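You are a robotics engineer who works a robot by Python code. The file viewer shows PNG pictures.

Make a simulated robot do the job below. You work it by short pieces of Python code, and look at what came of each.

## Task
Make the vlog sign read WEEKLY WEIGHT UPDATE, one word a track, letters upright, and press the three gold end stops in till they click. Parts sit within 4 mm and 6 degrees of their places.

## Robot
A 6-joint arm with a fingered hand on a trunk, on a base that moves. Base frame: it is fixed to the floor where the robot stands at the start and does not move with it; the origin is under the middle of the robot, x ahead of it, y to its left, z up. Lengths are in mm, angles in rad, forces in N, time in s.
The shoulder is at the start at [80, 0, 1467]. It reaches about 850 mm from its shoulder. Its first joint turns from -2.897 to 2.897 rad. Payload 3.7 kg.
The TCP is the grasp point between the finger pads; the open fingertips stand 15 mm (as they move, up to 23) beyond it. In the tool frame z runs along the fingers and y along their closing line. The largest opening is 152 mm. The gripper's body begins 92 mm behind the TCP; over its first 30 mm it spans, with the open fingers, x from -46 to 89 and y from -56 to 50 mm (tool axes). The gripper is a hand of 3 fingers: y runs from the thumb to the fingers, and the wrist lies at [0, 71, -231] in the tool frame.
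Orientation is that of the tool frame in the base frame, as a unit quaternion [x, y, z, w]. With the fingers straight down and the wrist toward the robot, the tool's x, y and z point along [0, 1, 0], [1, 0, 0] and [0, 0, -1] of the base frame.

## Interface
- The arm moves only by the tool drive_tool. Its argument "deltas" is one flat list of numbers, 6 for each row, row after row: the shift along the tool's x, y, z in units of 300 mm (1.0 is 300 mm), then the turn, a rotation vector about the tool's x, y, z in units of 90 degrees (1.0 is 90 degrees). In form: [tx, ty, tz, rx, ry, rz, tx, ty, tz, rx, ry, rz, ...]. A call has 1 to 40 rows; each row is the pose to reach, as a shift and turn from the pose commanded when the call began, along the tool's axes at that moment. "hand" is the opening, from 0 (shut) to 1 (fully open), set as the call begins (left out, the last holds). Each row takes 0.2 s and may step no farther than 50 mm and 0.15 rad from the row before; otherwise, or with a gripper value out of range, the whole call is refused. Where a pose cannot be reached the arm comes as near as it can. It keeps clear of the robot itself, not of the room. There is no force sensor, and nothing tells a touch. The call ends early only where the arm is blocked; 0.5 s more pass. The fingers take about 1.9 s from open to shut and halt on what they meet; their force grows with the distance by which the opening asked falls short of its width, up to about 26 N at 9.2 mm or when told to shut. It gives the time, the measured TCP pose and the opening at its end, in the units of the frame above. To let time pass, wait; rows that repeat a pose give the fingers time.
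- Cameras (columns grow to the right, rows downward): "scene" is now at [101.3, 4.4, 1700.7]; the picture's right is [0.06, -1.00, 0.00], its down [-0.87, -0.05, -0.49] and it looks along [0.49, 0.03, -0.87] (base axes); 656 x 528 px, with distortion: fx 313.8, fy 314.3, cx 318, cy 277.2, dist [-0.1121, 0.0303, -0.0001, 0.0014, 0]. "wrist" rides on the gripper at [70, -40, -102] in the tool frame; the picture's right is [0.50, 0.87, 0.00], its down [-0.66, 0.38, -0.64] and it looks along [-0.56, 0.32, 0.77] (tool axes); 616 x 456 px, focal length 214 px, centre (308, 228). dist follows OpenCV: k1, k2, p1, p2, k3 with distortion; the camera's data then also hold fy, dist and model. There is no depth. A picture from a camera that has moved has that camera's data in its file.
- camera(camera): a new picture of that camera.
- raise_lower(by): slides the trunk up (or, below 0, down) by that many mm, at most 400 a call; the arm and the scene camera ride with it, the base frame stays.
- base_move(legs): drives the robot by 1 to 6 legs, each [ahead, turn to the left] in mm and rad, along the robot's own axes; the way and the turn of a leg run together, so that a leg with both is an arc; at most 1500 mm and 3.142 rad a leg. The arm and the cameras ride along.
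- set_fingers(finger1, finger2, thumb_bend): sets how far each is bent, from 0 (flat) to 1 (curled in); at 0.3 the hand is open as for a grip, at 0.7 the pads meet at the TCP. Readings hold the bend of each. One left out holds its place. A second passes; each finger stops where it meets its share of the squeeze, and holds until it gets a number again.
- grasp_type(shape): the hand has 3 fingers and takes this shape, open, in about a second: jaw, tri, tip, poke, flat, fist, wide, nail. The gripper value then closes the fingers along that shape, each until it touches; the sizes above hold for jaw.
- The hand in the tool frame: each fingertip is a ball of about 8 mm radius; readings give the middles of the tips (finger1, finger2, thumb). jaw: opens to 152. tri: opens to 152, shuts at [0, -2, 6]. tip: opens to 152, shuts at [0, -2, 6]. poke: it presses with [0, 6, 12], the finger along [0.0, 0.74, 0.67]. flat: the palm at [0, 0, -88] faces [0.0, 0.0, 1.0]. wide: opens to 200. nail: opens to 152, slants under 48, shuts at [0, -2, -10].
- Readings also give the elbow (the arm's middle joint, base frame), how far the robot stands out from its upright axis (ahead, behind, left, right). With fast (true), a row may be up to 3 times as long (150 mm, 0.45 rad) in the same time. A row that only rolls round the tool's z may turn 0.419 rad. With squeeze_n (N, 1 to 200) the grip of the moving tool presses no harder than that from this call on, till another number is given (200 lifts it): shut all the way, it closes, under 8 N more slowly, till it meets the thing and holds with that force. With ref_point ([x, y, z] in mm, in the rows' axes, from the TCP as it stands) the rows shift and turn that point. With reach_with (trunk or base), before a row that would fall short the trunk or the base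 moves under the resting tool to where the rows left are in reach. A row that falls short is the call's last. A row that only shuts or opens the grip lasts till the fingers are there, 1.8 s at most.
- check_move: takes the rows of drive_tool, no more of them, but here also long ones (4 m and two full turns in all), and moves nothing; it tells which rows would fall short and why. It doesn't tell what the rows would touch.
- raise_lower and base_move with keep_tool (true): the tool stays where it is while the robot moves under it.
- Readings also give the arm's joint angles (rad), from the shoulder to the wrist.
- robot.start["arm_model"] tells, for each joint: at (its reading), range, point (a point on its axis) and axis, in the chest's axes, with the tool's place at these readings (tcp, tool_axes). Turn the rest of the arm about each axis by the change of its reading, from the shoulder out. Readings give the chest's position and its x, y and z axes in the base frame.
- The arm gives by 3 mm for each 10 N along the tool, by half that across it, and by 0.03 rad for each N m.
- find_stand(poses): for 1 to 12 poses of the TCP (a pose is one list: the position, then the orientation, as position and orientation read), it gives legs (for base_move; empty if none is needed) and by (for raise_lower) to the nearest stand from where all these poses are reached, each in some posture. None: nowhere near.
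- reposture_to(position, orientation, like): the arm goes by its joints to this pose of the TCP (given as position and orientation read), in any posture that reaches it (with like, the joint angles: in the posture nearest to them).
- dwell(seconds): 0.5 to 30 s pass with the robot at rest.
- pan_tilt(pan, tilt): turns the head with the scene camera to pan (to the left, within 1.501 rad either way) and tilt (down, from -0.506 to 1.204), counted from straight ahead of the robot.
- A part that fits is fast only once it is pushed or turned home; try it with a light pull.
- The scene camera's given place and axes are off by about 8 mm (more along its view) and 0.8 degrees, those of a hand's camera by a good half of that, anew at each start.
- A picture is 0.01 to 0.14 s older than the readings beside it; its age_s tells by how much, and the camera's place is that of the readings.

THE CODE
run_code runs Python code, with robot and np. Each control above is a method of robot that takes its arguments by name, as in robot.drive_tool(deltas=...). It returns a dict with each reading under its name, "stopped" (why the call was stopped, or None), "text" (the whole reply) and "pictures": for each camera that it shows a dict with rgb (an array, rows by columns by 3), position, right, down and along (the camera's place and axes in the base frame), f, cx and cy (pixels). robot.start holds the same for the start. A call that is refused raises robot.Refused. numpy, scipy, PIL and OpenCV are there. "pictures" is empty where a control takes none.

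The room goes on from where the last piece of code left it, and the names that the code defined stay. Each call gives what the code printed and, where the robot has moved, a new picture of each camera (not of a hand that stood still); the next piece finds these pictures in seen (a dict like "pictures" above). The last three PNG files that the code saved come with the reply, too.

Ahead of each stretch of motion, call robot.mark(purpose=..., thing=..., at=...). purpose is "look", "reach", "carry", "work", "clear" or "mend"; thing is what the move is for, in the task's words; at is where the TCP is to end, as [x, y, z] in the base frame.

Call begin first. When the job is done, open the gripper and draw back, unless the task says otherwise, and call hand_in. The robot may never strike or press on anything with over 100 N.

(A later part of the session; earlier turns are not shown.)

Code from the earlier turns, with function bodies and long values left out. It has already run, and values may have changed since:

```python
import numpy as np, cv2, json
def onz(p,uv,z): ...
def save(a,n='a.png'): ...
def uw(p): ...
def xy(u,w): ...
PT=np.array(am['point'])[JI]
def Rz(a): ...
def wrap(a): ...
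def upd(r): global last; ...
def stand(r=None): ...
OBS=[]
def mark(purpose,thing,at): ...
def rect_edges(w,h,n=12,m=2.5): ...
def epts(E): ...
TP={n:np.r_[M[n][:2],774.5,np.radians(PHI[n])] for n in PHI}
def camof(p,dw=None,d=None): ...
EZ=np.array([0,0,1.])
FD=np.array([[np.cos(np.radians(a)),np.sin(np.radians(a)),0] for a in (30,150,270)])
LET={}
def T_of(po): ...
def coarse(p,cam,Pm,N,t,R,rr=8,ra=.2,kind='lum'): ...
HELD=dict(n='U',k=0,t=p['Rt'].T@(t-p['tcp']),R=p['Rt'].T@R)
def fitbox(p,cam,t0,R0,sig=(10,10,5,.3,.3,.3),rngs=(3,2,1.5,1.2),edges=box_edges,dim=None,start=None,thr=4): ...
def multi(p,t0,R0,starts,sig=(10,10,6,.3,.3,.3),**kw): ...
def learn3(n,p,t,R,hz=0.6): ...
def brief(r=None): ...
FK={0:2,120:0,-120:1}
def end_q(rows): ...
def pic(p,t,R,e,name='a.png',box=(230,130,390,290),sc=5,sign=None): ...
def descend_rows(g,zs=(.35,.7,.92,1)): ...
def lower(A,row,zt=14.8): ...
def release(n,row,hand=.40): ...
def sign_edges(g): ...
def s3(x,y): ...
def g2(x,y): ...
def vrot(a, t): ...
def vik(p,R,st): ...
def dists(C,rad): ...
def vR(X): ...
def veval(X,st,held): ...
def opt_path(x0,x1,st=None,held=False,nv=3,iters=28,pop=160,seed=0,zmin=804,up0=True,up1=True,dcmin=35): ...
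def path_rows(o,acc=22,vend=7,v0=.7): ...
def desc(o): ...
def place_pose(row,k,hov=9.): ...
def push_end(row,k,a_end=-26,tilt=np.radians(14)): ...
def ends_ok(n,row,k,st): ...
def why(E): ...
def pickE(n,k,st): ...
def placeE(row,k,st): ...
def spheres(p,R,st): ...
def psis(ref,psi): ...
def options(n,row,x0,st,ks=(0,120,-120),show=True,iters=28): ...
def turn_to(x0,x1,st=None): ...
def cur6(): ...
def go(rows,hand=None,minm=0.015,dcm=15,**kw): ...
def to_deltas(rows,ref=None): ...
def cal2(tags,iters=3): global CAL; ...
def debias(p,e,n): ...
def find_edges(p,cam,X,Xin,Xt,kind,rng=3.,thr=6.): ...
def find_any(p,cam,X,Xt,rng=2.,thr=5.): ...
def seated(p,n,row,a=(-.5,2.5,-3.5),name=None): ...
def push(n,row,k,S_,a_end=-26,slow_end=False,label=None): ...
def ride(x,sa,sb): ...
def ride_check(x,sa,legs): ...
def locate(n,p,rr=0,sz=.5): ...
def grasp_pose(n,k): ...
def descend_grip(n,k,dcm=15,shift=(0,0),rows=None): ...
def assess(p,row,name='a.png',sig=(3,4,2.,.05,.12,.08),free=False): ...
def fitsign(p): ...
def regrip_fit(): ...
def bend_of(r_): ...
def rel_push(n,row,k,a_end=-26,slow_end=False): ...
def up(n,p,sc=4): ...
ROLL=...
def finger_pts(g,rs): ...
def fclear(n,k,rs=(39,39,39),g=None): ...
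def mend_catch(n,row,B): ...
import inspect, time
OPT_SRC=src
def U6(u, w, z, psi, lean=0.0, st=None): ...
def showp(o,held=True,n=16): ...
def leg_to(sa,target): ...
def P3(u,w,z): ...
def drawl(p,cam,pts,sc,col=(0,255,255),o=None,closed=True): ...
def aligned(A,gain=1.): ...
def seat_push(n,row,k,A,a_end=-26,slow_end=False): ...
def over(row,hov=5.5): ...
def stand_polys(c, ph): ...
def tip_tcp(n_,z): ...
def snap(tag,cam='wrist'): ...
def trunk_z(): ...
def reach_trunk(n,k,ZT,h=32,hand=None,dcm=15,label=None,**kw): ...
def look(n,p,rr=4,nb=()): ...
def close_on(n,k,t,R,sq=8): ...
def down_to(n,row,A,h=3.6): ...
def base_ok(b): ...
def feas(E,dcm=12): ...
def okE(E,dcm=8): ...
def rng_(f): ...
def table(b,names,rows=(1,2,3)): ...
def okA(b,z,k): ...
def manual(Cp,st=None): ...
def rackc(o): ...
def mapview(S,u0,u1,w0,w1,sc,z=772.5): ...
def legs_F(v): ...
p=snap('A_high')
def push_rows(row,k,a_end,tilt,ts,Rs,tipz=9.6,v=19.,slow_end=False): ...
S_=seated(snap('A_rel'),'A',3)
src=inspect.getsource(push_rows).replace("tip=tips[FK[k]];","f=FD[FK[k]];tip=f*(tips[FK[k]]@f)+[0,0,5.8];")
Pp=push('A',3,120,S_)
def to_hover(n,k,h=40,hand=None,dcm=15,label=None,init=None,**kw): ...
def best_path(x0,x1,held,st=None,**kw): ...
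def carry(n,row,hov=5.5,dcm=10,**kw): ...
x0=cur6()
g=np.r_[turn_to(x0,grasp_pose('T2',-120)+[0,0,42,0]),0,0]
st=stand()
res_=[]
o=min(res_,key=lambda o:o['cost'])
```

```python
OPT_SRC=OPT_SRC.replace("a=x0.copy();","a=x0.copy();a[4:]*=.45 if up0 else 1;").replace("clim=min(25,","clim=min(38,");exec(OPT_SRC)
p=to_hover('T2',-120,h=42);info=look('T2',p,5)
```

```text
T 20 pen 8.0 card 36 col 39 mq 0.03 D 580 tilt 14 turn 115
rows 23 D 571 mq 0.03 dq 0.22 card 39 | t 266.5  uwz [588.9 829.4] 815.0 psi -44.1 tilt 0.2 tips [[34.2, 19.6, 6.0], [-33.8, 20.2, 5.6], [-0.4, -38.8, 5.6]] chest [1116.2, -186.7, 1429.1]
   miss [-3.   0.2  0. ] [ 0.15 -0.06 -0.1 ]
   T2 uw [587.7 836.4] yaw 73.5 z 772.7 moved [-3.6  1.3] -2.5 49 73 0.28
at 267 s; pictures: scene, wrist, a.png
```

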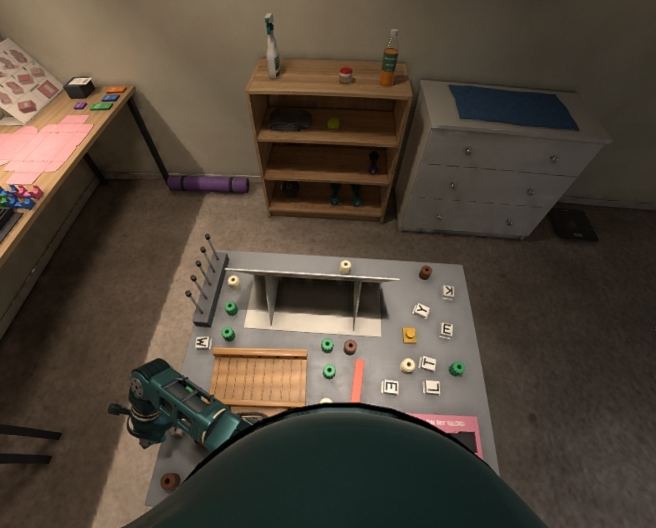

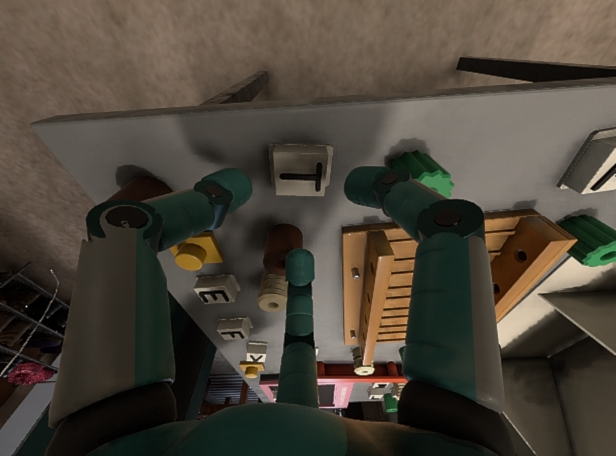

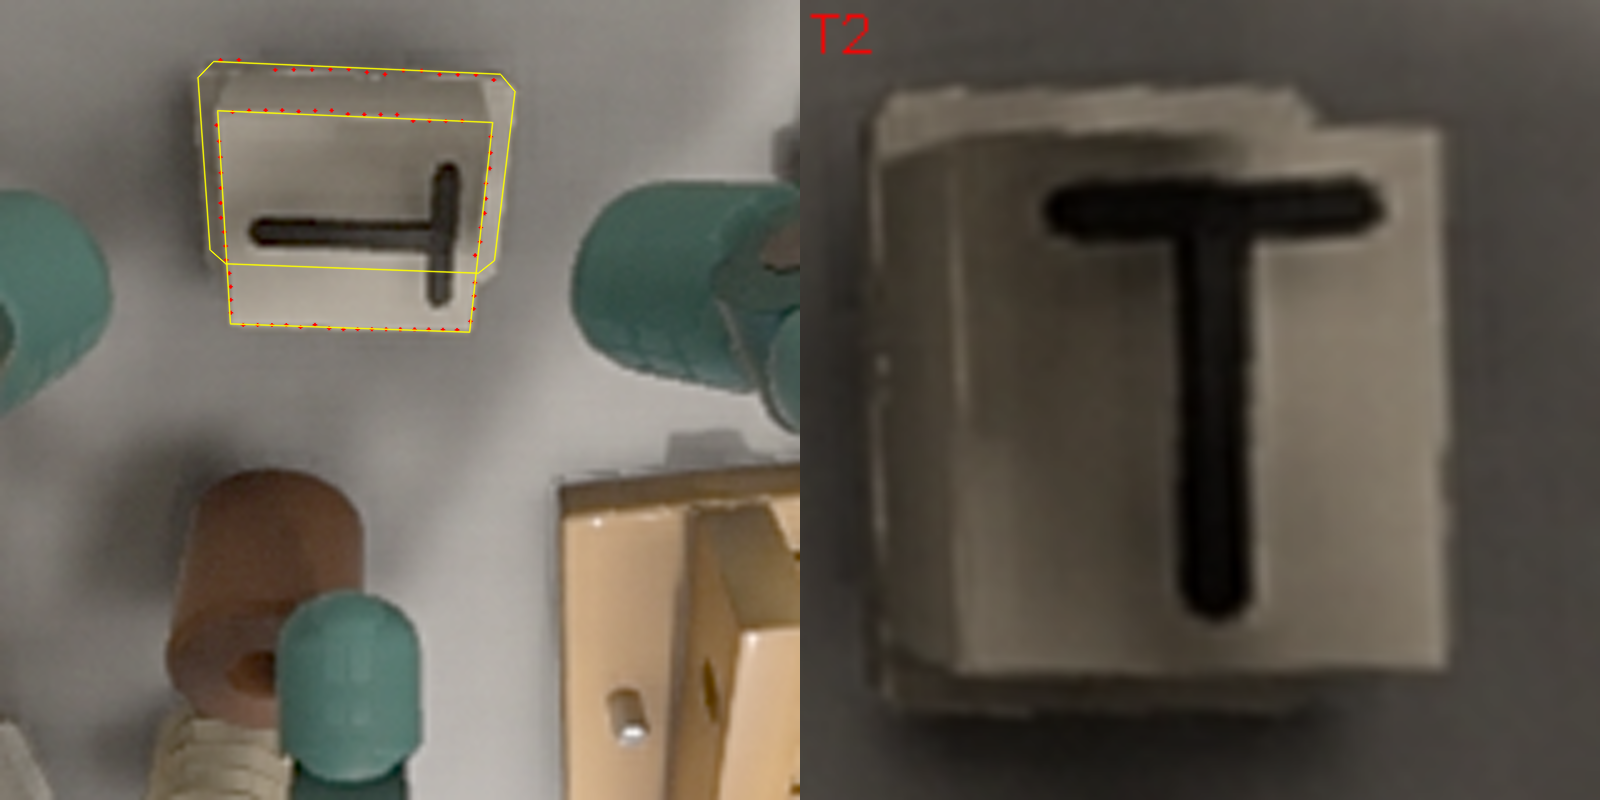

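```python
def roller_at(p,px,z=791.):
    q_=uw(onz(camof(p),px,z))[0];i=np.linalg.norm(ROLL-q_,axis=1).argmin();print('roller',ROLL[i],'->',q_.round(1));assert np.linalg.norm(ROLL[i]-q_)<10;ROLL[i]=q_
roller_at(p,[230+262/5-.5,130+672/5-.5]);c=fclear('T2',-120,(39,22,39));print(c);assert min(a for a,b in c)>3
upd(robot.set_fingers(finger2=bend_of(22)));brief()
descend_grip('T2',-120);assert HELD['ok']
A=carry('T2',3)
```

```text
roller [611. 759.] -> [610.  759.4]
[(np.float64(18.2), 'roller504,826'), (np.float64(9.5), 'roller610,759'), (np.float64(64.9), 'roller610,759')]
t 267.8  uwz [588.5 829.5] 815.2 psi -44.1 tilt 0.0 tips [[34.2, 19.6, 6.0], [-24.3, 13.9, 7.8], [-0.4, -38.8, 5.6]] chest [1116.1, -187.0, 1429.1]
rows 4 D 569 mq 0.66 dq 0.08 card 62 | t 268.9  uwz [591.  826.7] 772.5 psi -46.3 tilt 0.3 tips [[34.2, 19.6, 6.0], [-21.3, 12.8, 6.5], [-0.4, -38.8, 5.6]] chest [1116.5, -188.2, 1428.0]
   miss [ 2.7  1.3 -0.5] [ 0.19 -0.17  0.24]
   T2 uw [590.  835.4] yaw 73.8 z 773.1 moved [2.5 0.5] 0.4 51 66 0.16
   in hand: ahead 8.8 side -0.1 z -0.7 letter 32
t 270.1  uwz [590.8 826.6] 772.6 psi -46.3 tilt 0.1 tips [[26.1, 14.8, 5.3], [-12.2, 6.6, 5.0], [-0.2, -27.1, 6.1]] chest [1116.5, -188.2, 1428.0]
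t 271.0  uwz [590.9 826.7] 772.7 psi -46.3 tilt 0.1 tips [[26.8, 15.5, 5.3], [-13.5, 6.4, 4.9], [-0.2, -27.1, 6.1]] chest [1116.5, -188.2, 1428.0]
held [ 7.46 -1.7   1.95] ahead 7.3 moved [ 1.5  2.3 -2.4] [-1.1 -3.7  1.4] {'n': 91, 'inl': 71, 'of': 108, 'med': 0.17} r [31.  14.9 27.1] rc 14.2
T 21 pen 0.0 card 37 col 39 mq 0.07 D 575 tilt 25 turn 4
rows 24 D 575 mq 0.07 dq 0.27 card 39 | t 276.4  uwz [690.6  73.9] 799.6 psi -42.4 tilt 0.3 tips [[26.8, 15.5, 5.3], [-12.8, 6.6, 4.9], [0.2, -26.0, 6.7]] chest [1116.7, -187.8, 1428.0]
   miss [ 2.  -2.5 -1.8] [-0.26  0.01 -0.18]
  sign shift [-0.03 -0.16  0.37] [-0.02  0.08  0.07] 113 0.08 | in tool [ 9.11 -2.04 -0.14] {'n': 79, 'inl': 75, 'of': 108, 'med': 0.16}
  tile bottom rel window (a,b,z) [-1.47 -1.93  5.48] rot [-0.9 -0.9  0.3]
at 276 s; pictures: scene, wrist, a.png, b.png
```

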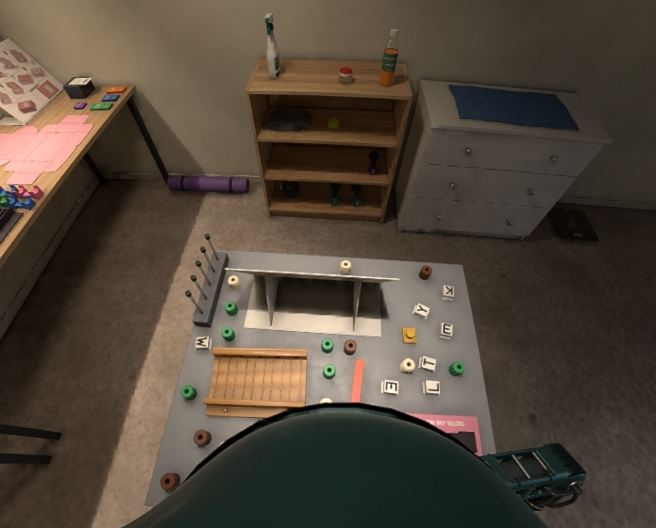

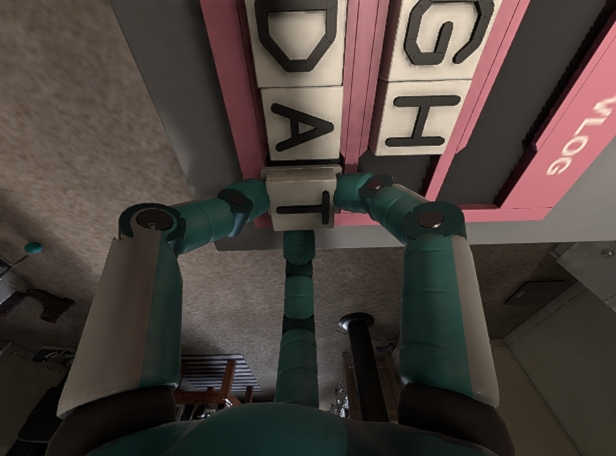

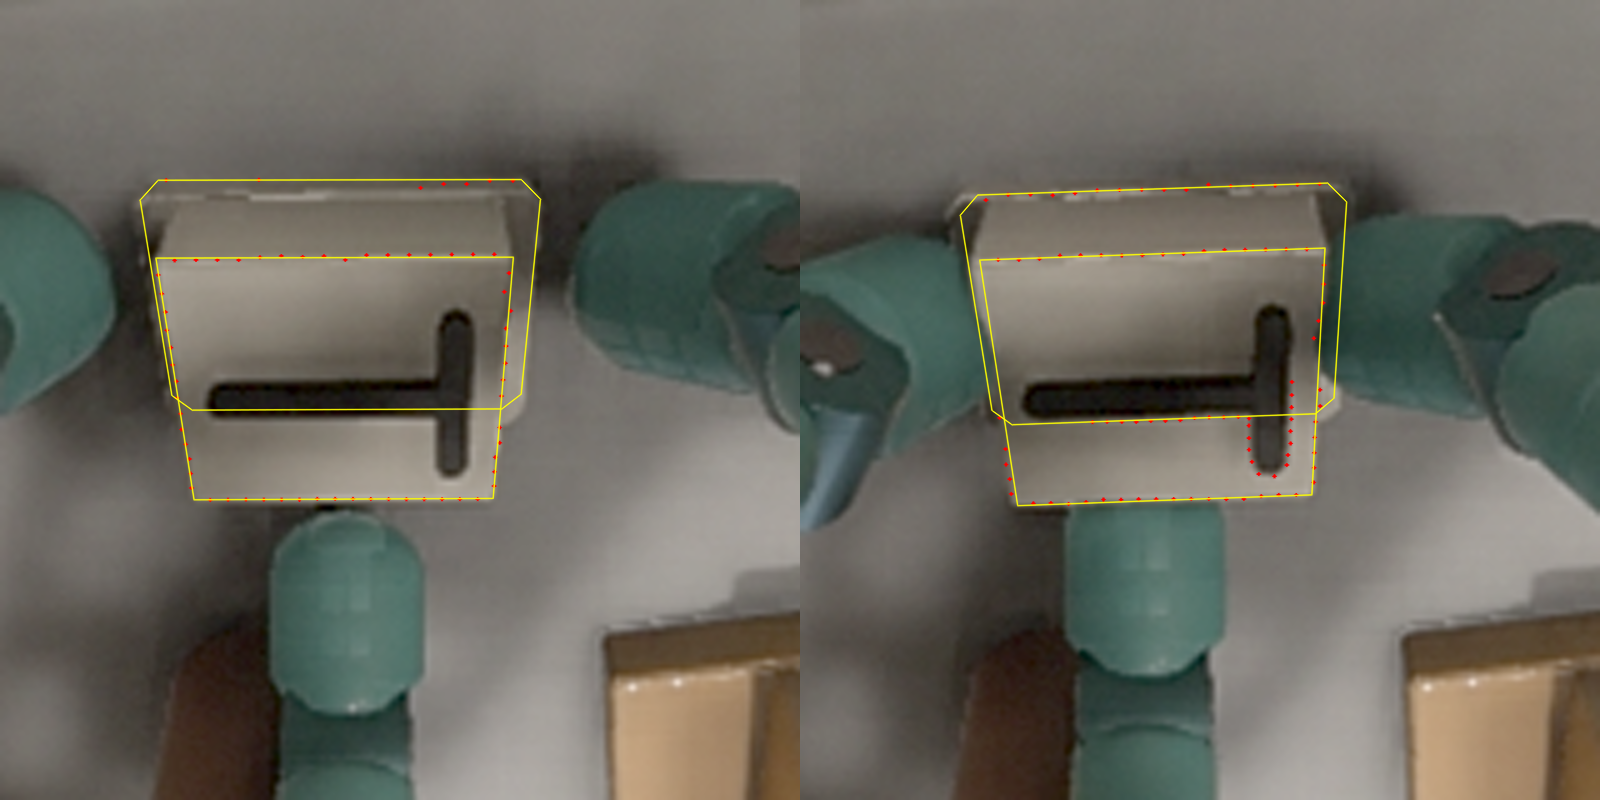

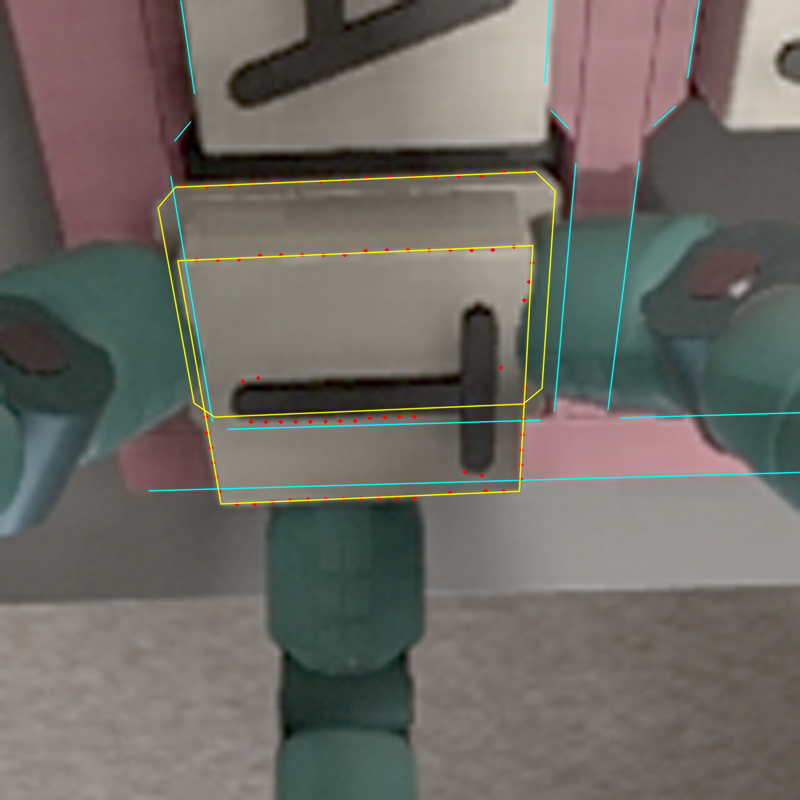

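```python
Pp=seat_push('T2',3,-120,A)
```

```text
rows 1 D 579 mq 0.24 dq 0.05 card 374 | t 277.0  uwz [688.6  70.2] 796.6 psi -42.4 tilt 0.3 tips [[26.8, 15.5, 5.3], [-12.8, 6.6, 4.9], [0.2, -26.0, 6.7]] chest [1116.6, -185.8, 1427.8]
   miss [-0.2  0.8 -0.3] [ 0. -0.  0.]
  sign shift [ 0.01  0.46 -0.3 ] [0.05 0.11 0.11] 110 0.09 | in tool [ 9.21 -2.09 -0.32] {'n': 80, 'inl': 74, 'of': 108, 'med': 0.16}
  tile bottom rel window (a,b,z) [ 1.99 -0.51  3.4 ] rot [-0.9 -0.8  0.4]
rows 3 D 584 mq 0.25 dq 0.03 card 373 | t 277.8  uwz [689.4  69.7] 789.3 psi -42.4 tilt 0.3 tips [[26.8, 15.5, 5.3], [-12.8, 6.6, 4.9], [0.2, -26.0, 6.7]] chest [1116.6, -186.3, 1427.8]
   miss [1.2 0.2 0.2] [ 0. -0.  0.]
  sign shift [ 1.27 -1.41  0.1 ] [0.05 0.11 0.13] 115 0.11 | in tool [ 9.11 -2.09 -0.35] {'n': 85, 'inl': 79, 'of': 108, 'med': 0.17}
  tile bottom rel window (a,b,z) [ 1.21  0.7  -4.27] rot [-0.2 -0.6  0.5]
  expected depth -4.1
t 279.2  uwz [689.5  69.4] 789.5 psi -42.4 tilt 0.3 tips [[34.8, 19.9, 7.1], [-32.3, 19.5, 6.1], [0.3, -38.8, 5.9]] chest [1116.6, -186.2, 1427.8]
  seat T2 top [-1.37  0.45 10.83] rot [-0.6 -0.5 -0.1] {'n': 91, 'inl': 81, 'of': 108, 'med': 0.16}
push [  5.     0.76 597.65   0.1 ] rows 7 D 598 mq 0.10 dq 0.12 card 360 | t 281.1  uwz [687.2 133.8] 799.8 psi -36.7 tilt 13.8 tips [[33.1, 20.1, 8.1], [-34.3, 18.7, 5.7], [0.3, -38.8, 5.9]] chest [1116.7, -186.0, 1427.8]
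   miss [-2.5 -0.5  0.4] [ 0.27  0.12 -0.05]
  pushed T2 [-41.2    0.5   11.13] [-0.1 -1.4 -0.2] {'n': 74, 'inl': 65, 'of': 108, 'med': 0.16}
at 281 s; pictures: scene, wrist, b.png, c.png
```

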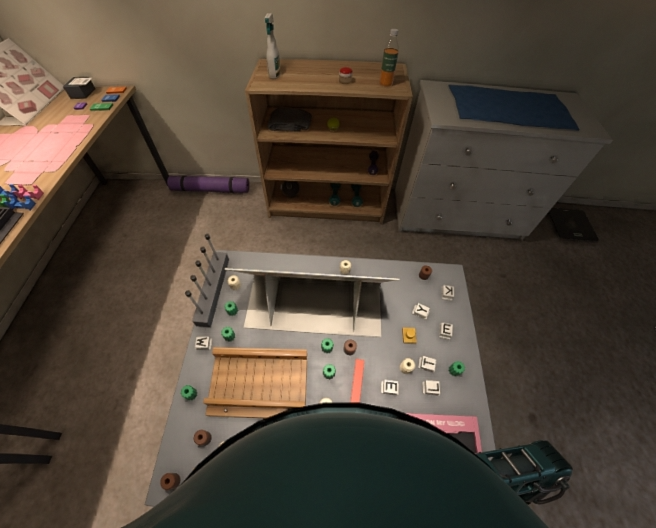

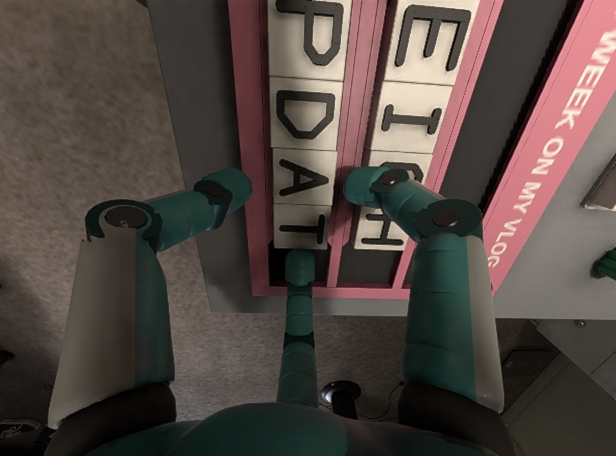

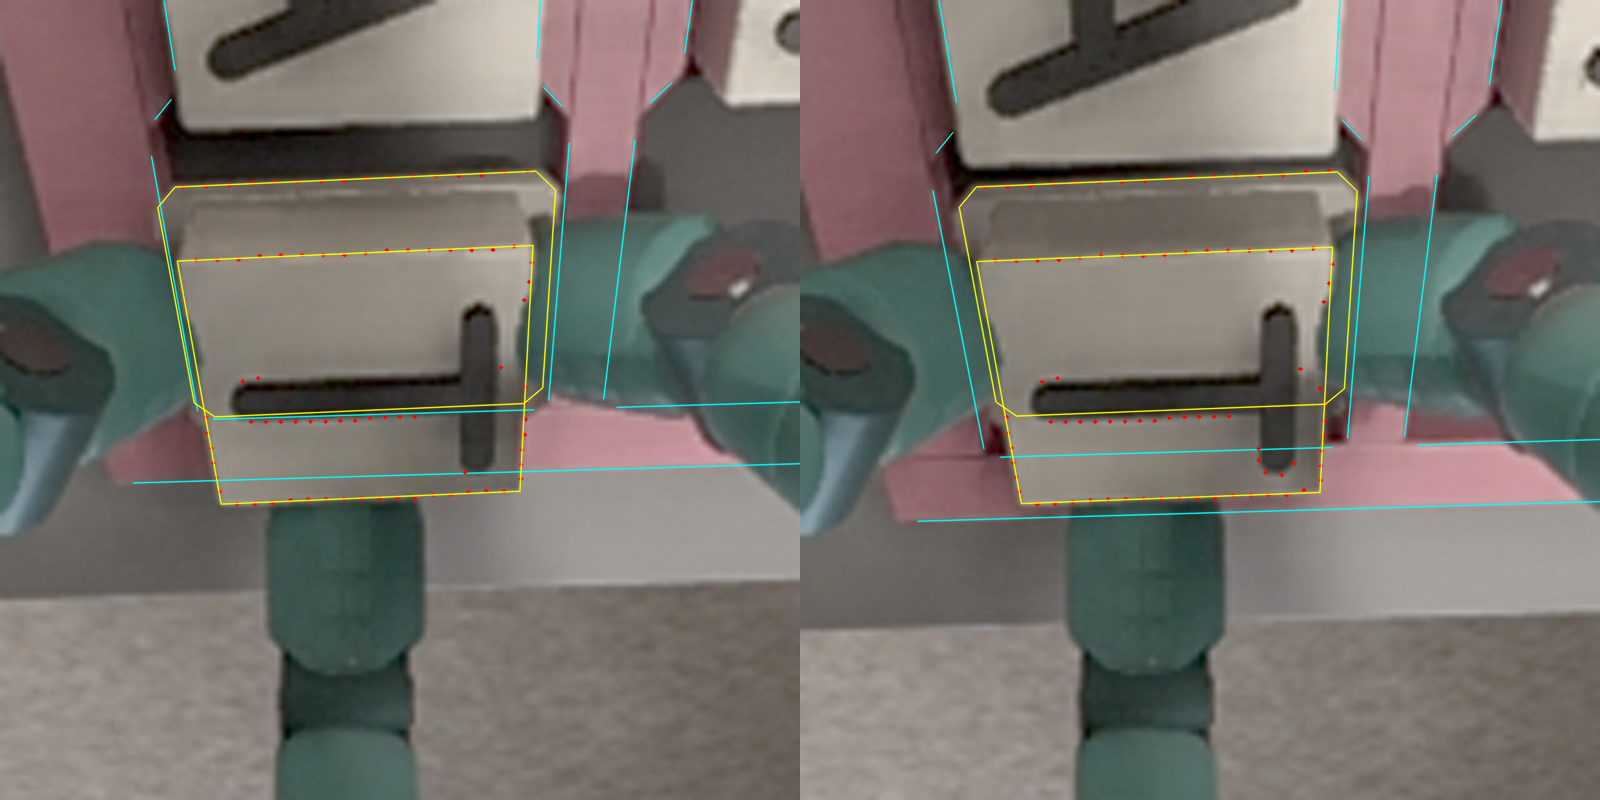

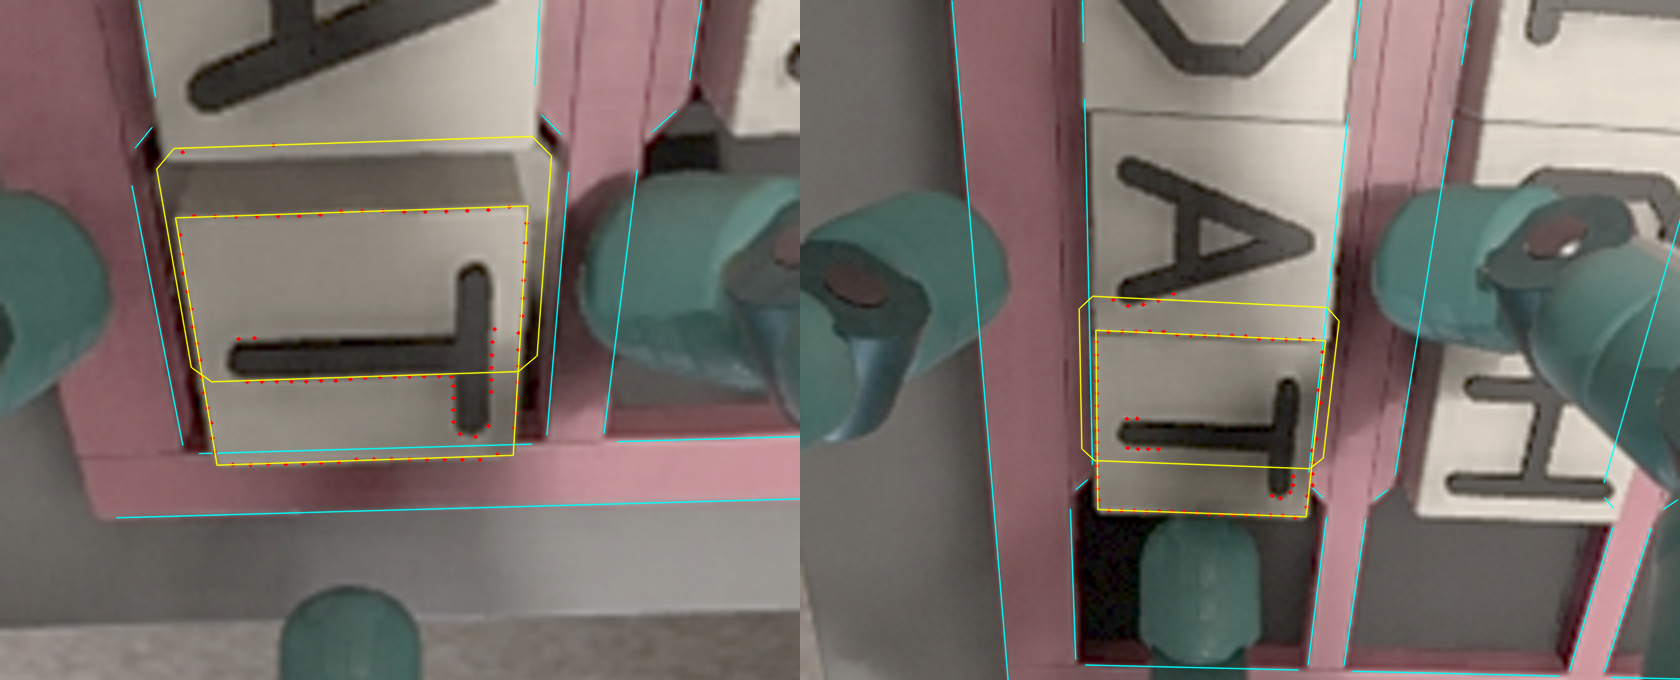

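```python
p=to_hover('E4',-120,h=42);info=look('E4',p,5);print(fclear('E4',-120))
```

```text
T 21 pen 3.3 card 35 col 38 mq 0.05 D 575 tilt 25 turn 0
rows 24 D 566 mq 0.05 dq 0.22 card 36 | t 286.4  uwz [710.3 679.1] 817.2 psi -37.0 tilt 0.3 tips [[33.6, 18.9, 7.5], [-33.3, 19.6, 5.8], [0.3, -38.8, 5.9]] chest [1116.6, -186.3, 1427.8]
   miss [ 3.5 -1.8  2.2] [ 0.1   0.31 -0.02]
   E4 uw [709.1 687. ] yaw 81.6 z 773.6 moved [ 1.8 -1.4] -1.4 47 66 0.21
[(np.float64(10.6), 'roller631,694'), (np.float64(27.8), 'F'), (np.float64(22.8), 'st3')]
at 286 s; pictures: scene, wrist, a.png
```

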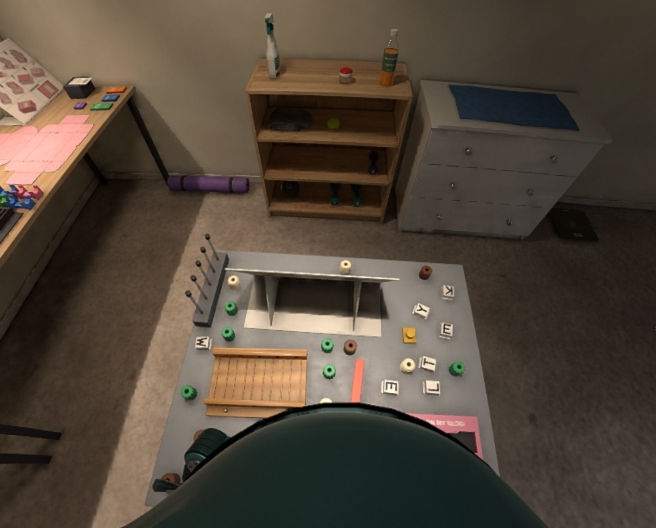

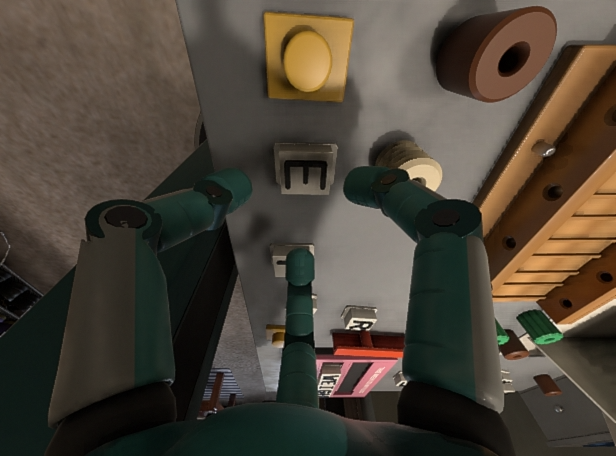

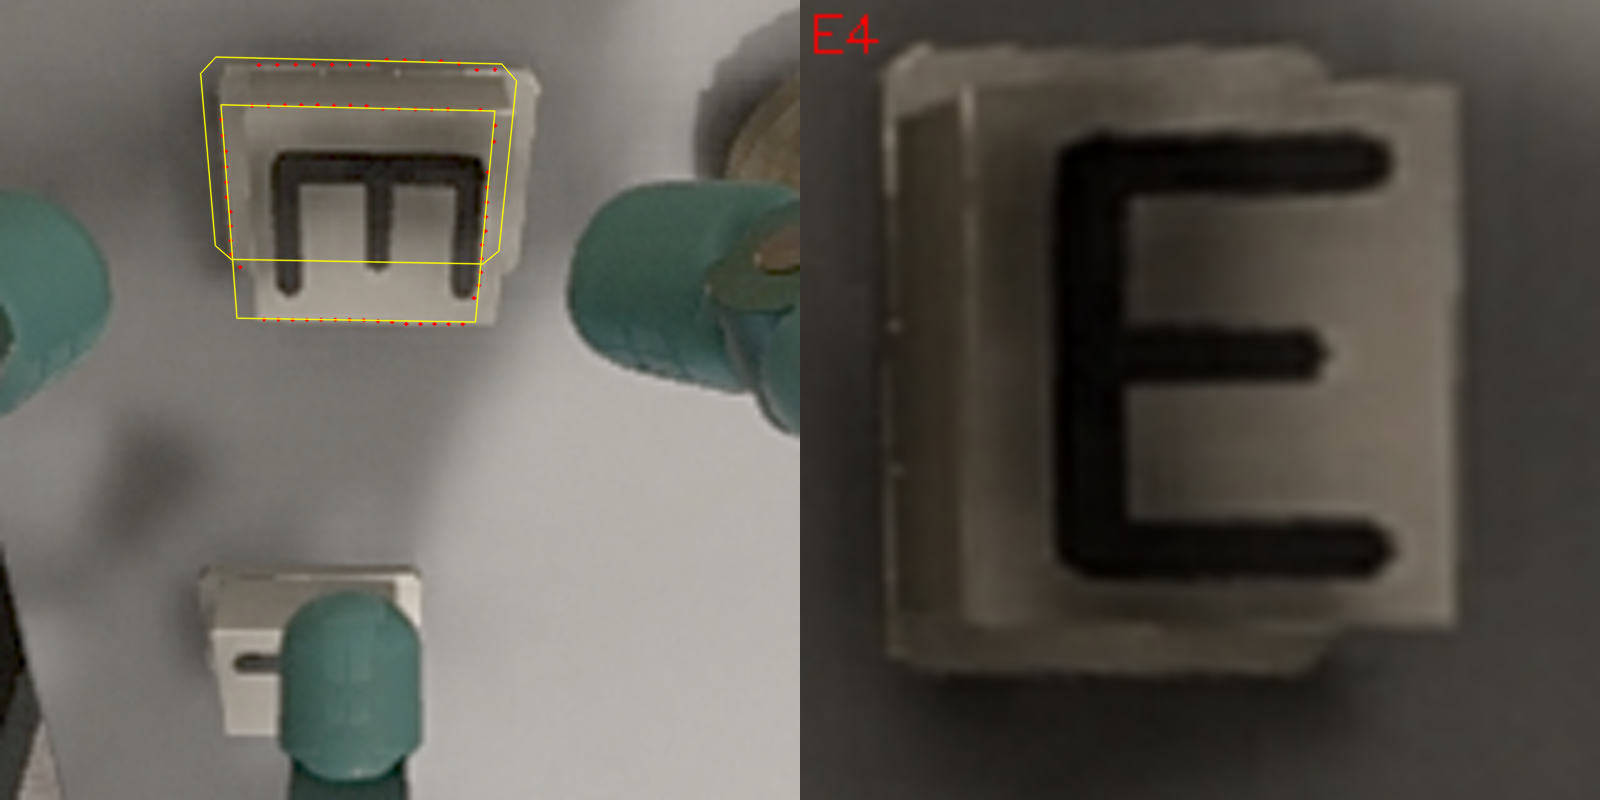

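```python
def locate(n,p,rr=0,sz=.5):
    cam=camof(p);t,R=T_of(TP[n]);st_=[((0,0,0),(0,0,0)),((1,1,0),(0,0,.03)),((-1,-1,0),(0,0,-.03)),((1,-1,0),(0,0,0)),((-1,1,0),(0,0,0))]
    if rr:
        P2,N=epts(rect_edges(33.8,37.6));t,R=coarse(p,cam,np.c_[P2,np.zeros(len(P2))],np.c_[N,np.zeros(len(N))],t,R,rr,.14)
        st_+=[((a,b,0),(0,0,0)) for a,b in ((3.5,0),(-3.5,0),(0,3.5),(0,-3.5),(7.5,0),(-7.5,0))]
    out=multi(p,t,R,st_,sig=(6,6,sz,.003,.003,.2))
    _,t,R,info,e=out[0];po=np.r_[t[:2],TP[n][2],np.arctan2(R[1,0],R[0,0])];mv=po[:2]-TP[n][:2]
    print('  ',n,'uw',np.round(uw(po),1),'yaw %.1f'%np.degrees(po[3]),'z %.1f'%t[2],'moved',np.round(mv,1),'%.1f'%np.degrees(wrap(po[3]-TP[n][3])),info['inl'],info['n'],info['med'])
    info['mv']=np.linalg.norm(mv);TP[n]=po;return t,R,e,info
info=look('E4',p,4)
save(cv2.resize((255*(p['rgb'][0:125,245:375]/255.)**.7).astype(np.uint8),None,fx=8,fy=8,interpolation=cv2.INTER_CUBIC),'b.png');PST=[p]
```

```text
E4 uw [709.1 687. ] yaw 81.6 z 773.6 moved [ 0. -0.] -0.0 47 66 0.21
at 286 s; pictures: a.png, b.png
```

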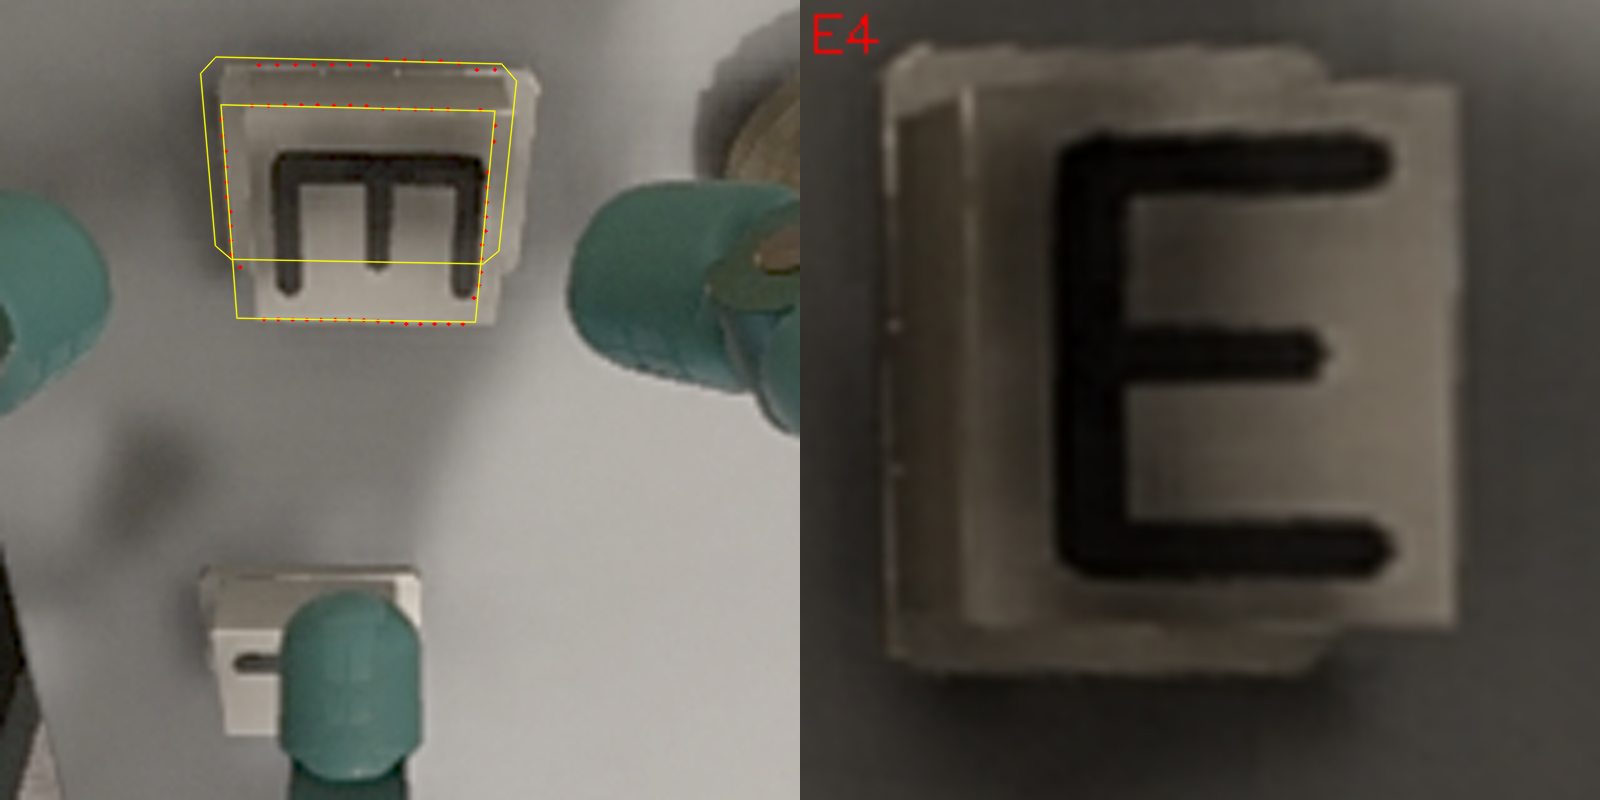

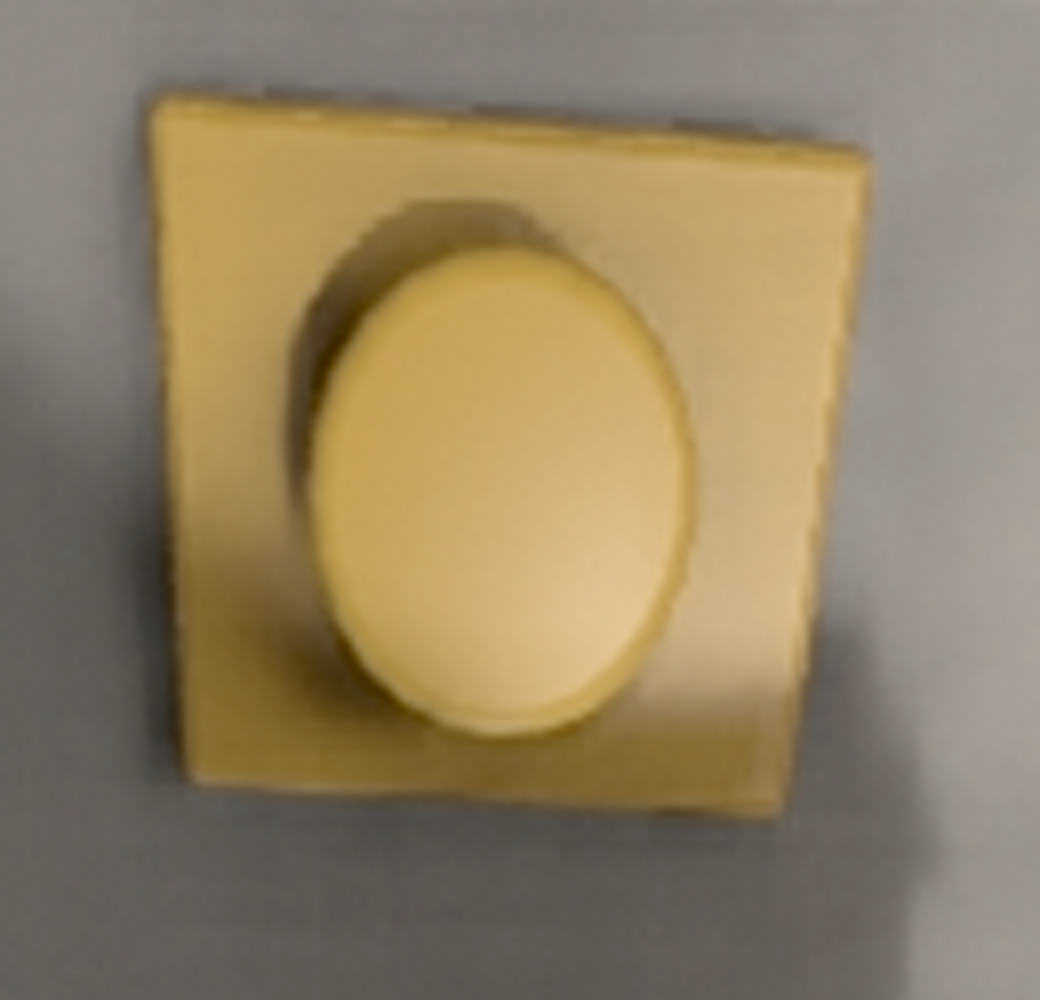

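```python
t,R=T_of(TP['E4']);t=t+R@[.8,3.15,0];TP['E4'][:2]=t[:2]
t2,R2,info,e=fitbox(p,camof(p),t,R,sig=(2,2,.5,.003,.003,.05),rngs=(1.5,1.2),thr=2.5);print(R.T@(t2-t),info);TP['E4']=np.r_[t2[:2],772.5,np.arctan2(R2[1,0],R2[0,0])]
print(uw(t2),np.degrees(TP['E4'][3]),fclear('E4',-120))
save(np.hstack([pic(p,t2,R2,e,None),cv2.resize(up('E4',p),(800,800))]),'a.png')
```

```text
[-0.79412738  0.04893556  1.08099438] {'n': 73, 'inl': 44, 'of': 76, 'med': 0.31, 'sd': array([0.131, 0.056, 0.272, 0.003, 0.003, 0.004])}
[705.90795328 687.13029493] 81.58974266407888 [(np.float64(7.6), 'roller631,694'), (np.float64(27.6), 'F'), (np.float64(21.6), 'st3')]
at 286 s; pictures: a.png
```

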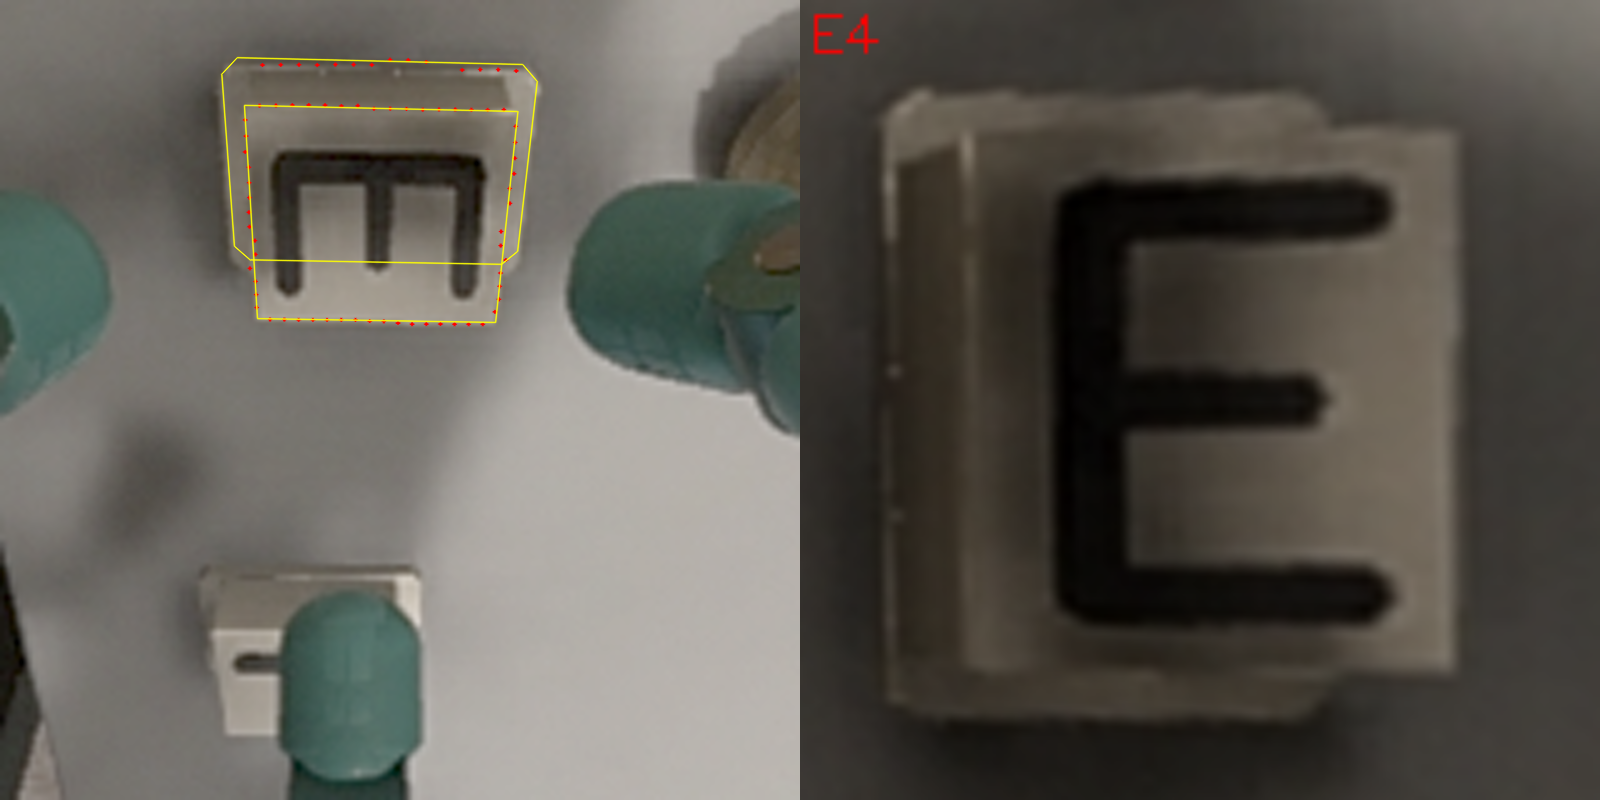

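```python
descend_grip('E4',-120);assert HELD['ok']
A=carry('E4',3)
```

```text
rows 4 D 472 mq 0.64 dq 0.07 card 126 | t 287.5  uwz [701.6 678.5] 770.5 psi -38.5 tilt 0.3 tips [[33.6, 18.9, 7.5], [-33.3, 19.6, 5.8], [0.3, -38.8, 5.9]] chest [1116.5, -188.1, 1428.8]
   miss [-3.8  1.3 -2.5] [-0.   -0.26 -0.05]
   E4 uw [702.9 687.5] yaw 81.4 z 773.1 moved [-3.   0.2] -0.2 54 66 0.11
   in hand: ahead 9.0 side 1.0 z -2.6 letter 52
Traceback (most recent call last):
  File "code146", line 1, in <module>
    descend_grip('E4',-120);assert HELD['ok']
    ~~~~~~~~~~~~^^^^^^^^^^^
  File "code66", line 19, in descend_grip
    if not(3.5<d<10.5 and abs(l)<3.8 and -2.5<tt[2]<2.6 and info['inl']>35): save(o1);raise RuntimeError('check the grasp')
                                                                                      ^^^^^^^^^^^^^^^^^^^^^^^^^^^^^^^^^^^^^
RuntimeError: check the grasp
at 288 s; pictures: scene, wrist, a.png
```

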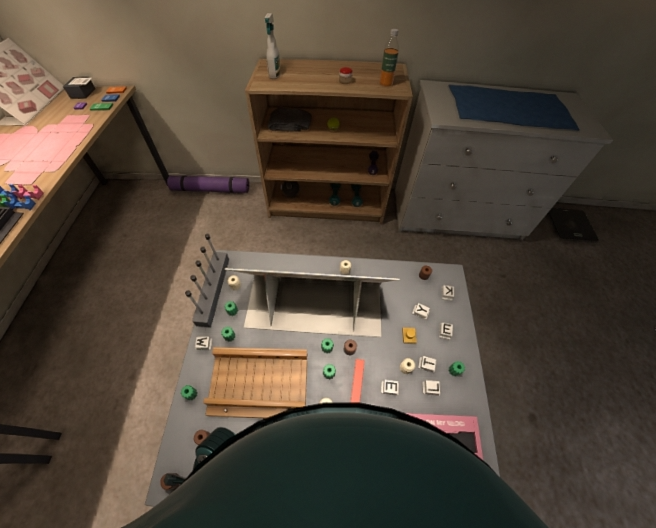

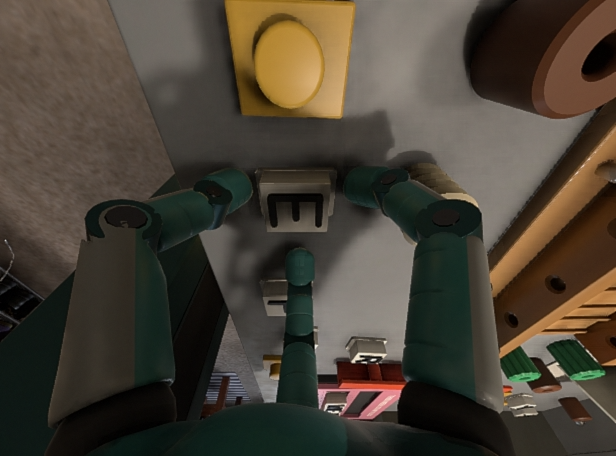

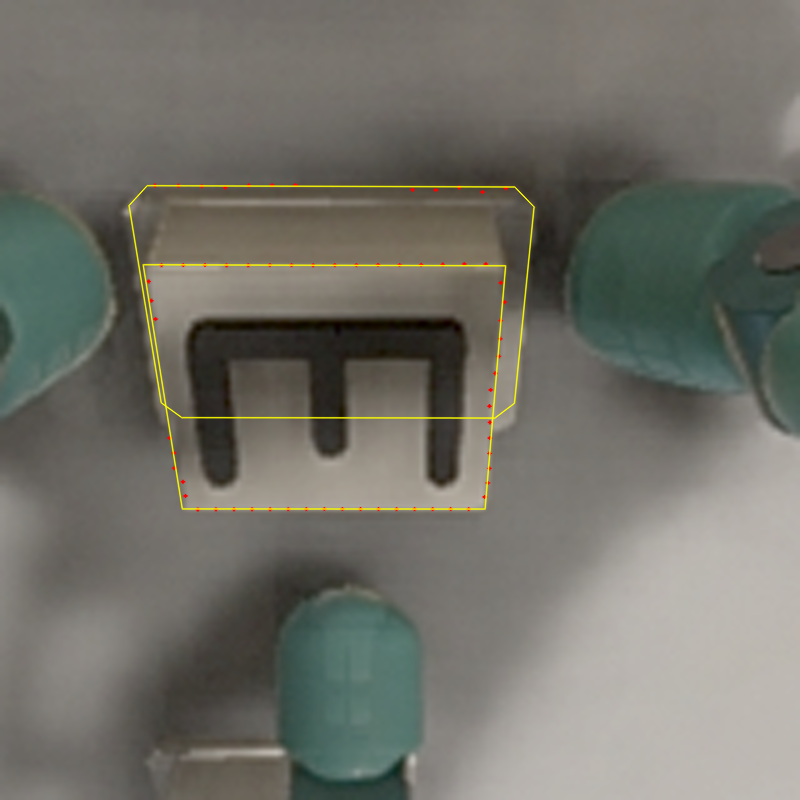

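```python
CL_SRC=inspect.getsource(close_on).replace("def close_on(n,k,t,R,sq=8):","def close_on(n,k,t,R,sq=8,fix=(0,0,0)):").replace("d=-(tt@FD[FK[k]]);","fix=np.array(fix,float);tt=tt-fix;d=-(tt@FD[FK[k]]);").replace("deltas=[0.]*6,","deltas=[float(v) for v in fix/300]+[0.]*3,")
exec(CL_SRC);grip=close_on
def descend_grip(n,k,dcm=15,shift=(0,0),rows=None):
    g=grasp_pose(n,k);g[:2]+=shift
    if rows is not False: go(descend_rows(g,(.25,.62,.9,1)) if rows is None else rows,dcm=dcm)
    p=snap(n+'_down');t,R,e,info=locate(n,p,sz=1.2);tt=p['Rt'].T@(t-p['tcp']);f=FD[FK[k]];sd_=np.cross(EZ,f);d,l=-(tt@f),tt@sd_
    print('   in hand: ahead %.1f side %.1f z %.1f'%(d,l,tt[2]),'letter',learn3(n,p,t,R));o1=pic(p,t,R,e,None)
    if len(LET[n][0])<15: LET.pop(n)
    if not(4<d<12 and abs(l)<4.5 and -3.5<tt[2]<3.5 and info['inl']>35): save(o1);raise RuntimeError('check the grasp')
    fix=(tt[2]+.5)*EZ*(abs(tt[2]+.5)>1.1)+l*sd_*(abs(l)>1.8)-(d-8)*f*(abs(d-8)>1.6)
    o2=close_on(n,k,t,R,fix=fix);save(np.hstack([o1,o2]),'a.png')
PST.append(OBS[-1])
descend_grip('E4',-120,rows=False);assert HELD['ok']
A=carry('E4',3)
```

```text
E4 uw [703.  687.5] yaw 81.5 z 773.2 moved [ 0. -0.] 0.1 55 68 0.08
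   in hand: ahead 9.0 side 1.0 z -2.7 letter 51
t 288.2  uwz [702.5 677.9] 773.6 psi -38.4 tilt 0.2 tips [[25.8, 15.7, 7.5], [-21.6, 12.9, 6.5], [0.1, -27.9, 7.4]] chest [1116.5, -188.0, 1428.8]
t 289.1  uwz [702.4 677.6] 773.2 psi -38.4 tilt 0.2 tips [[27.1, 14.2, 7.2], [-12.0, 7.0, 7.4], [-0.4, -30.3, 7.6]] chest [1116.4, -188.0, 1428.8]
held [ 8.84 -4.73  0.28] ahead 10.0 moved [-0.1  0.5 -0.2] [ 0.5 -0.7 -0.7] {'n': 106, 'inl': 88, 'of': 127, 'med': 0.13} r [30.6 13.9 30.3] rc 14.0
Traceback (most recent call last):
  File "code147", line 13, in <module>
    descend_grip('E4',-120,rows=False);assert HELD['ok']
                                              ~~~~^^^^^^
AssertionError
at 289 s; pictures: scene, wrist, a.png
```

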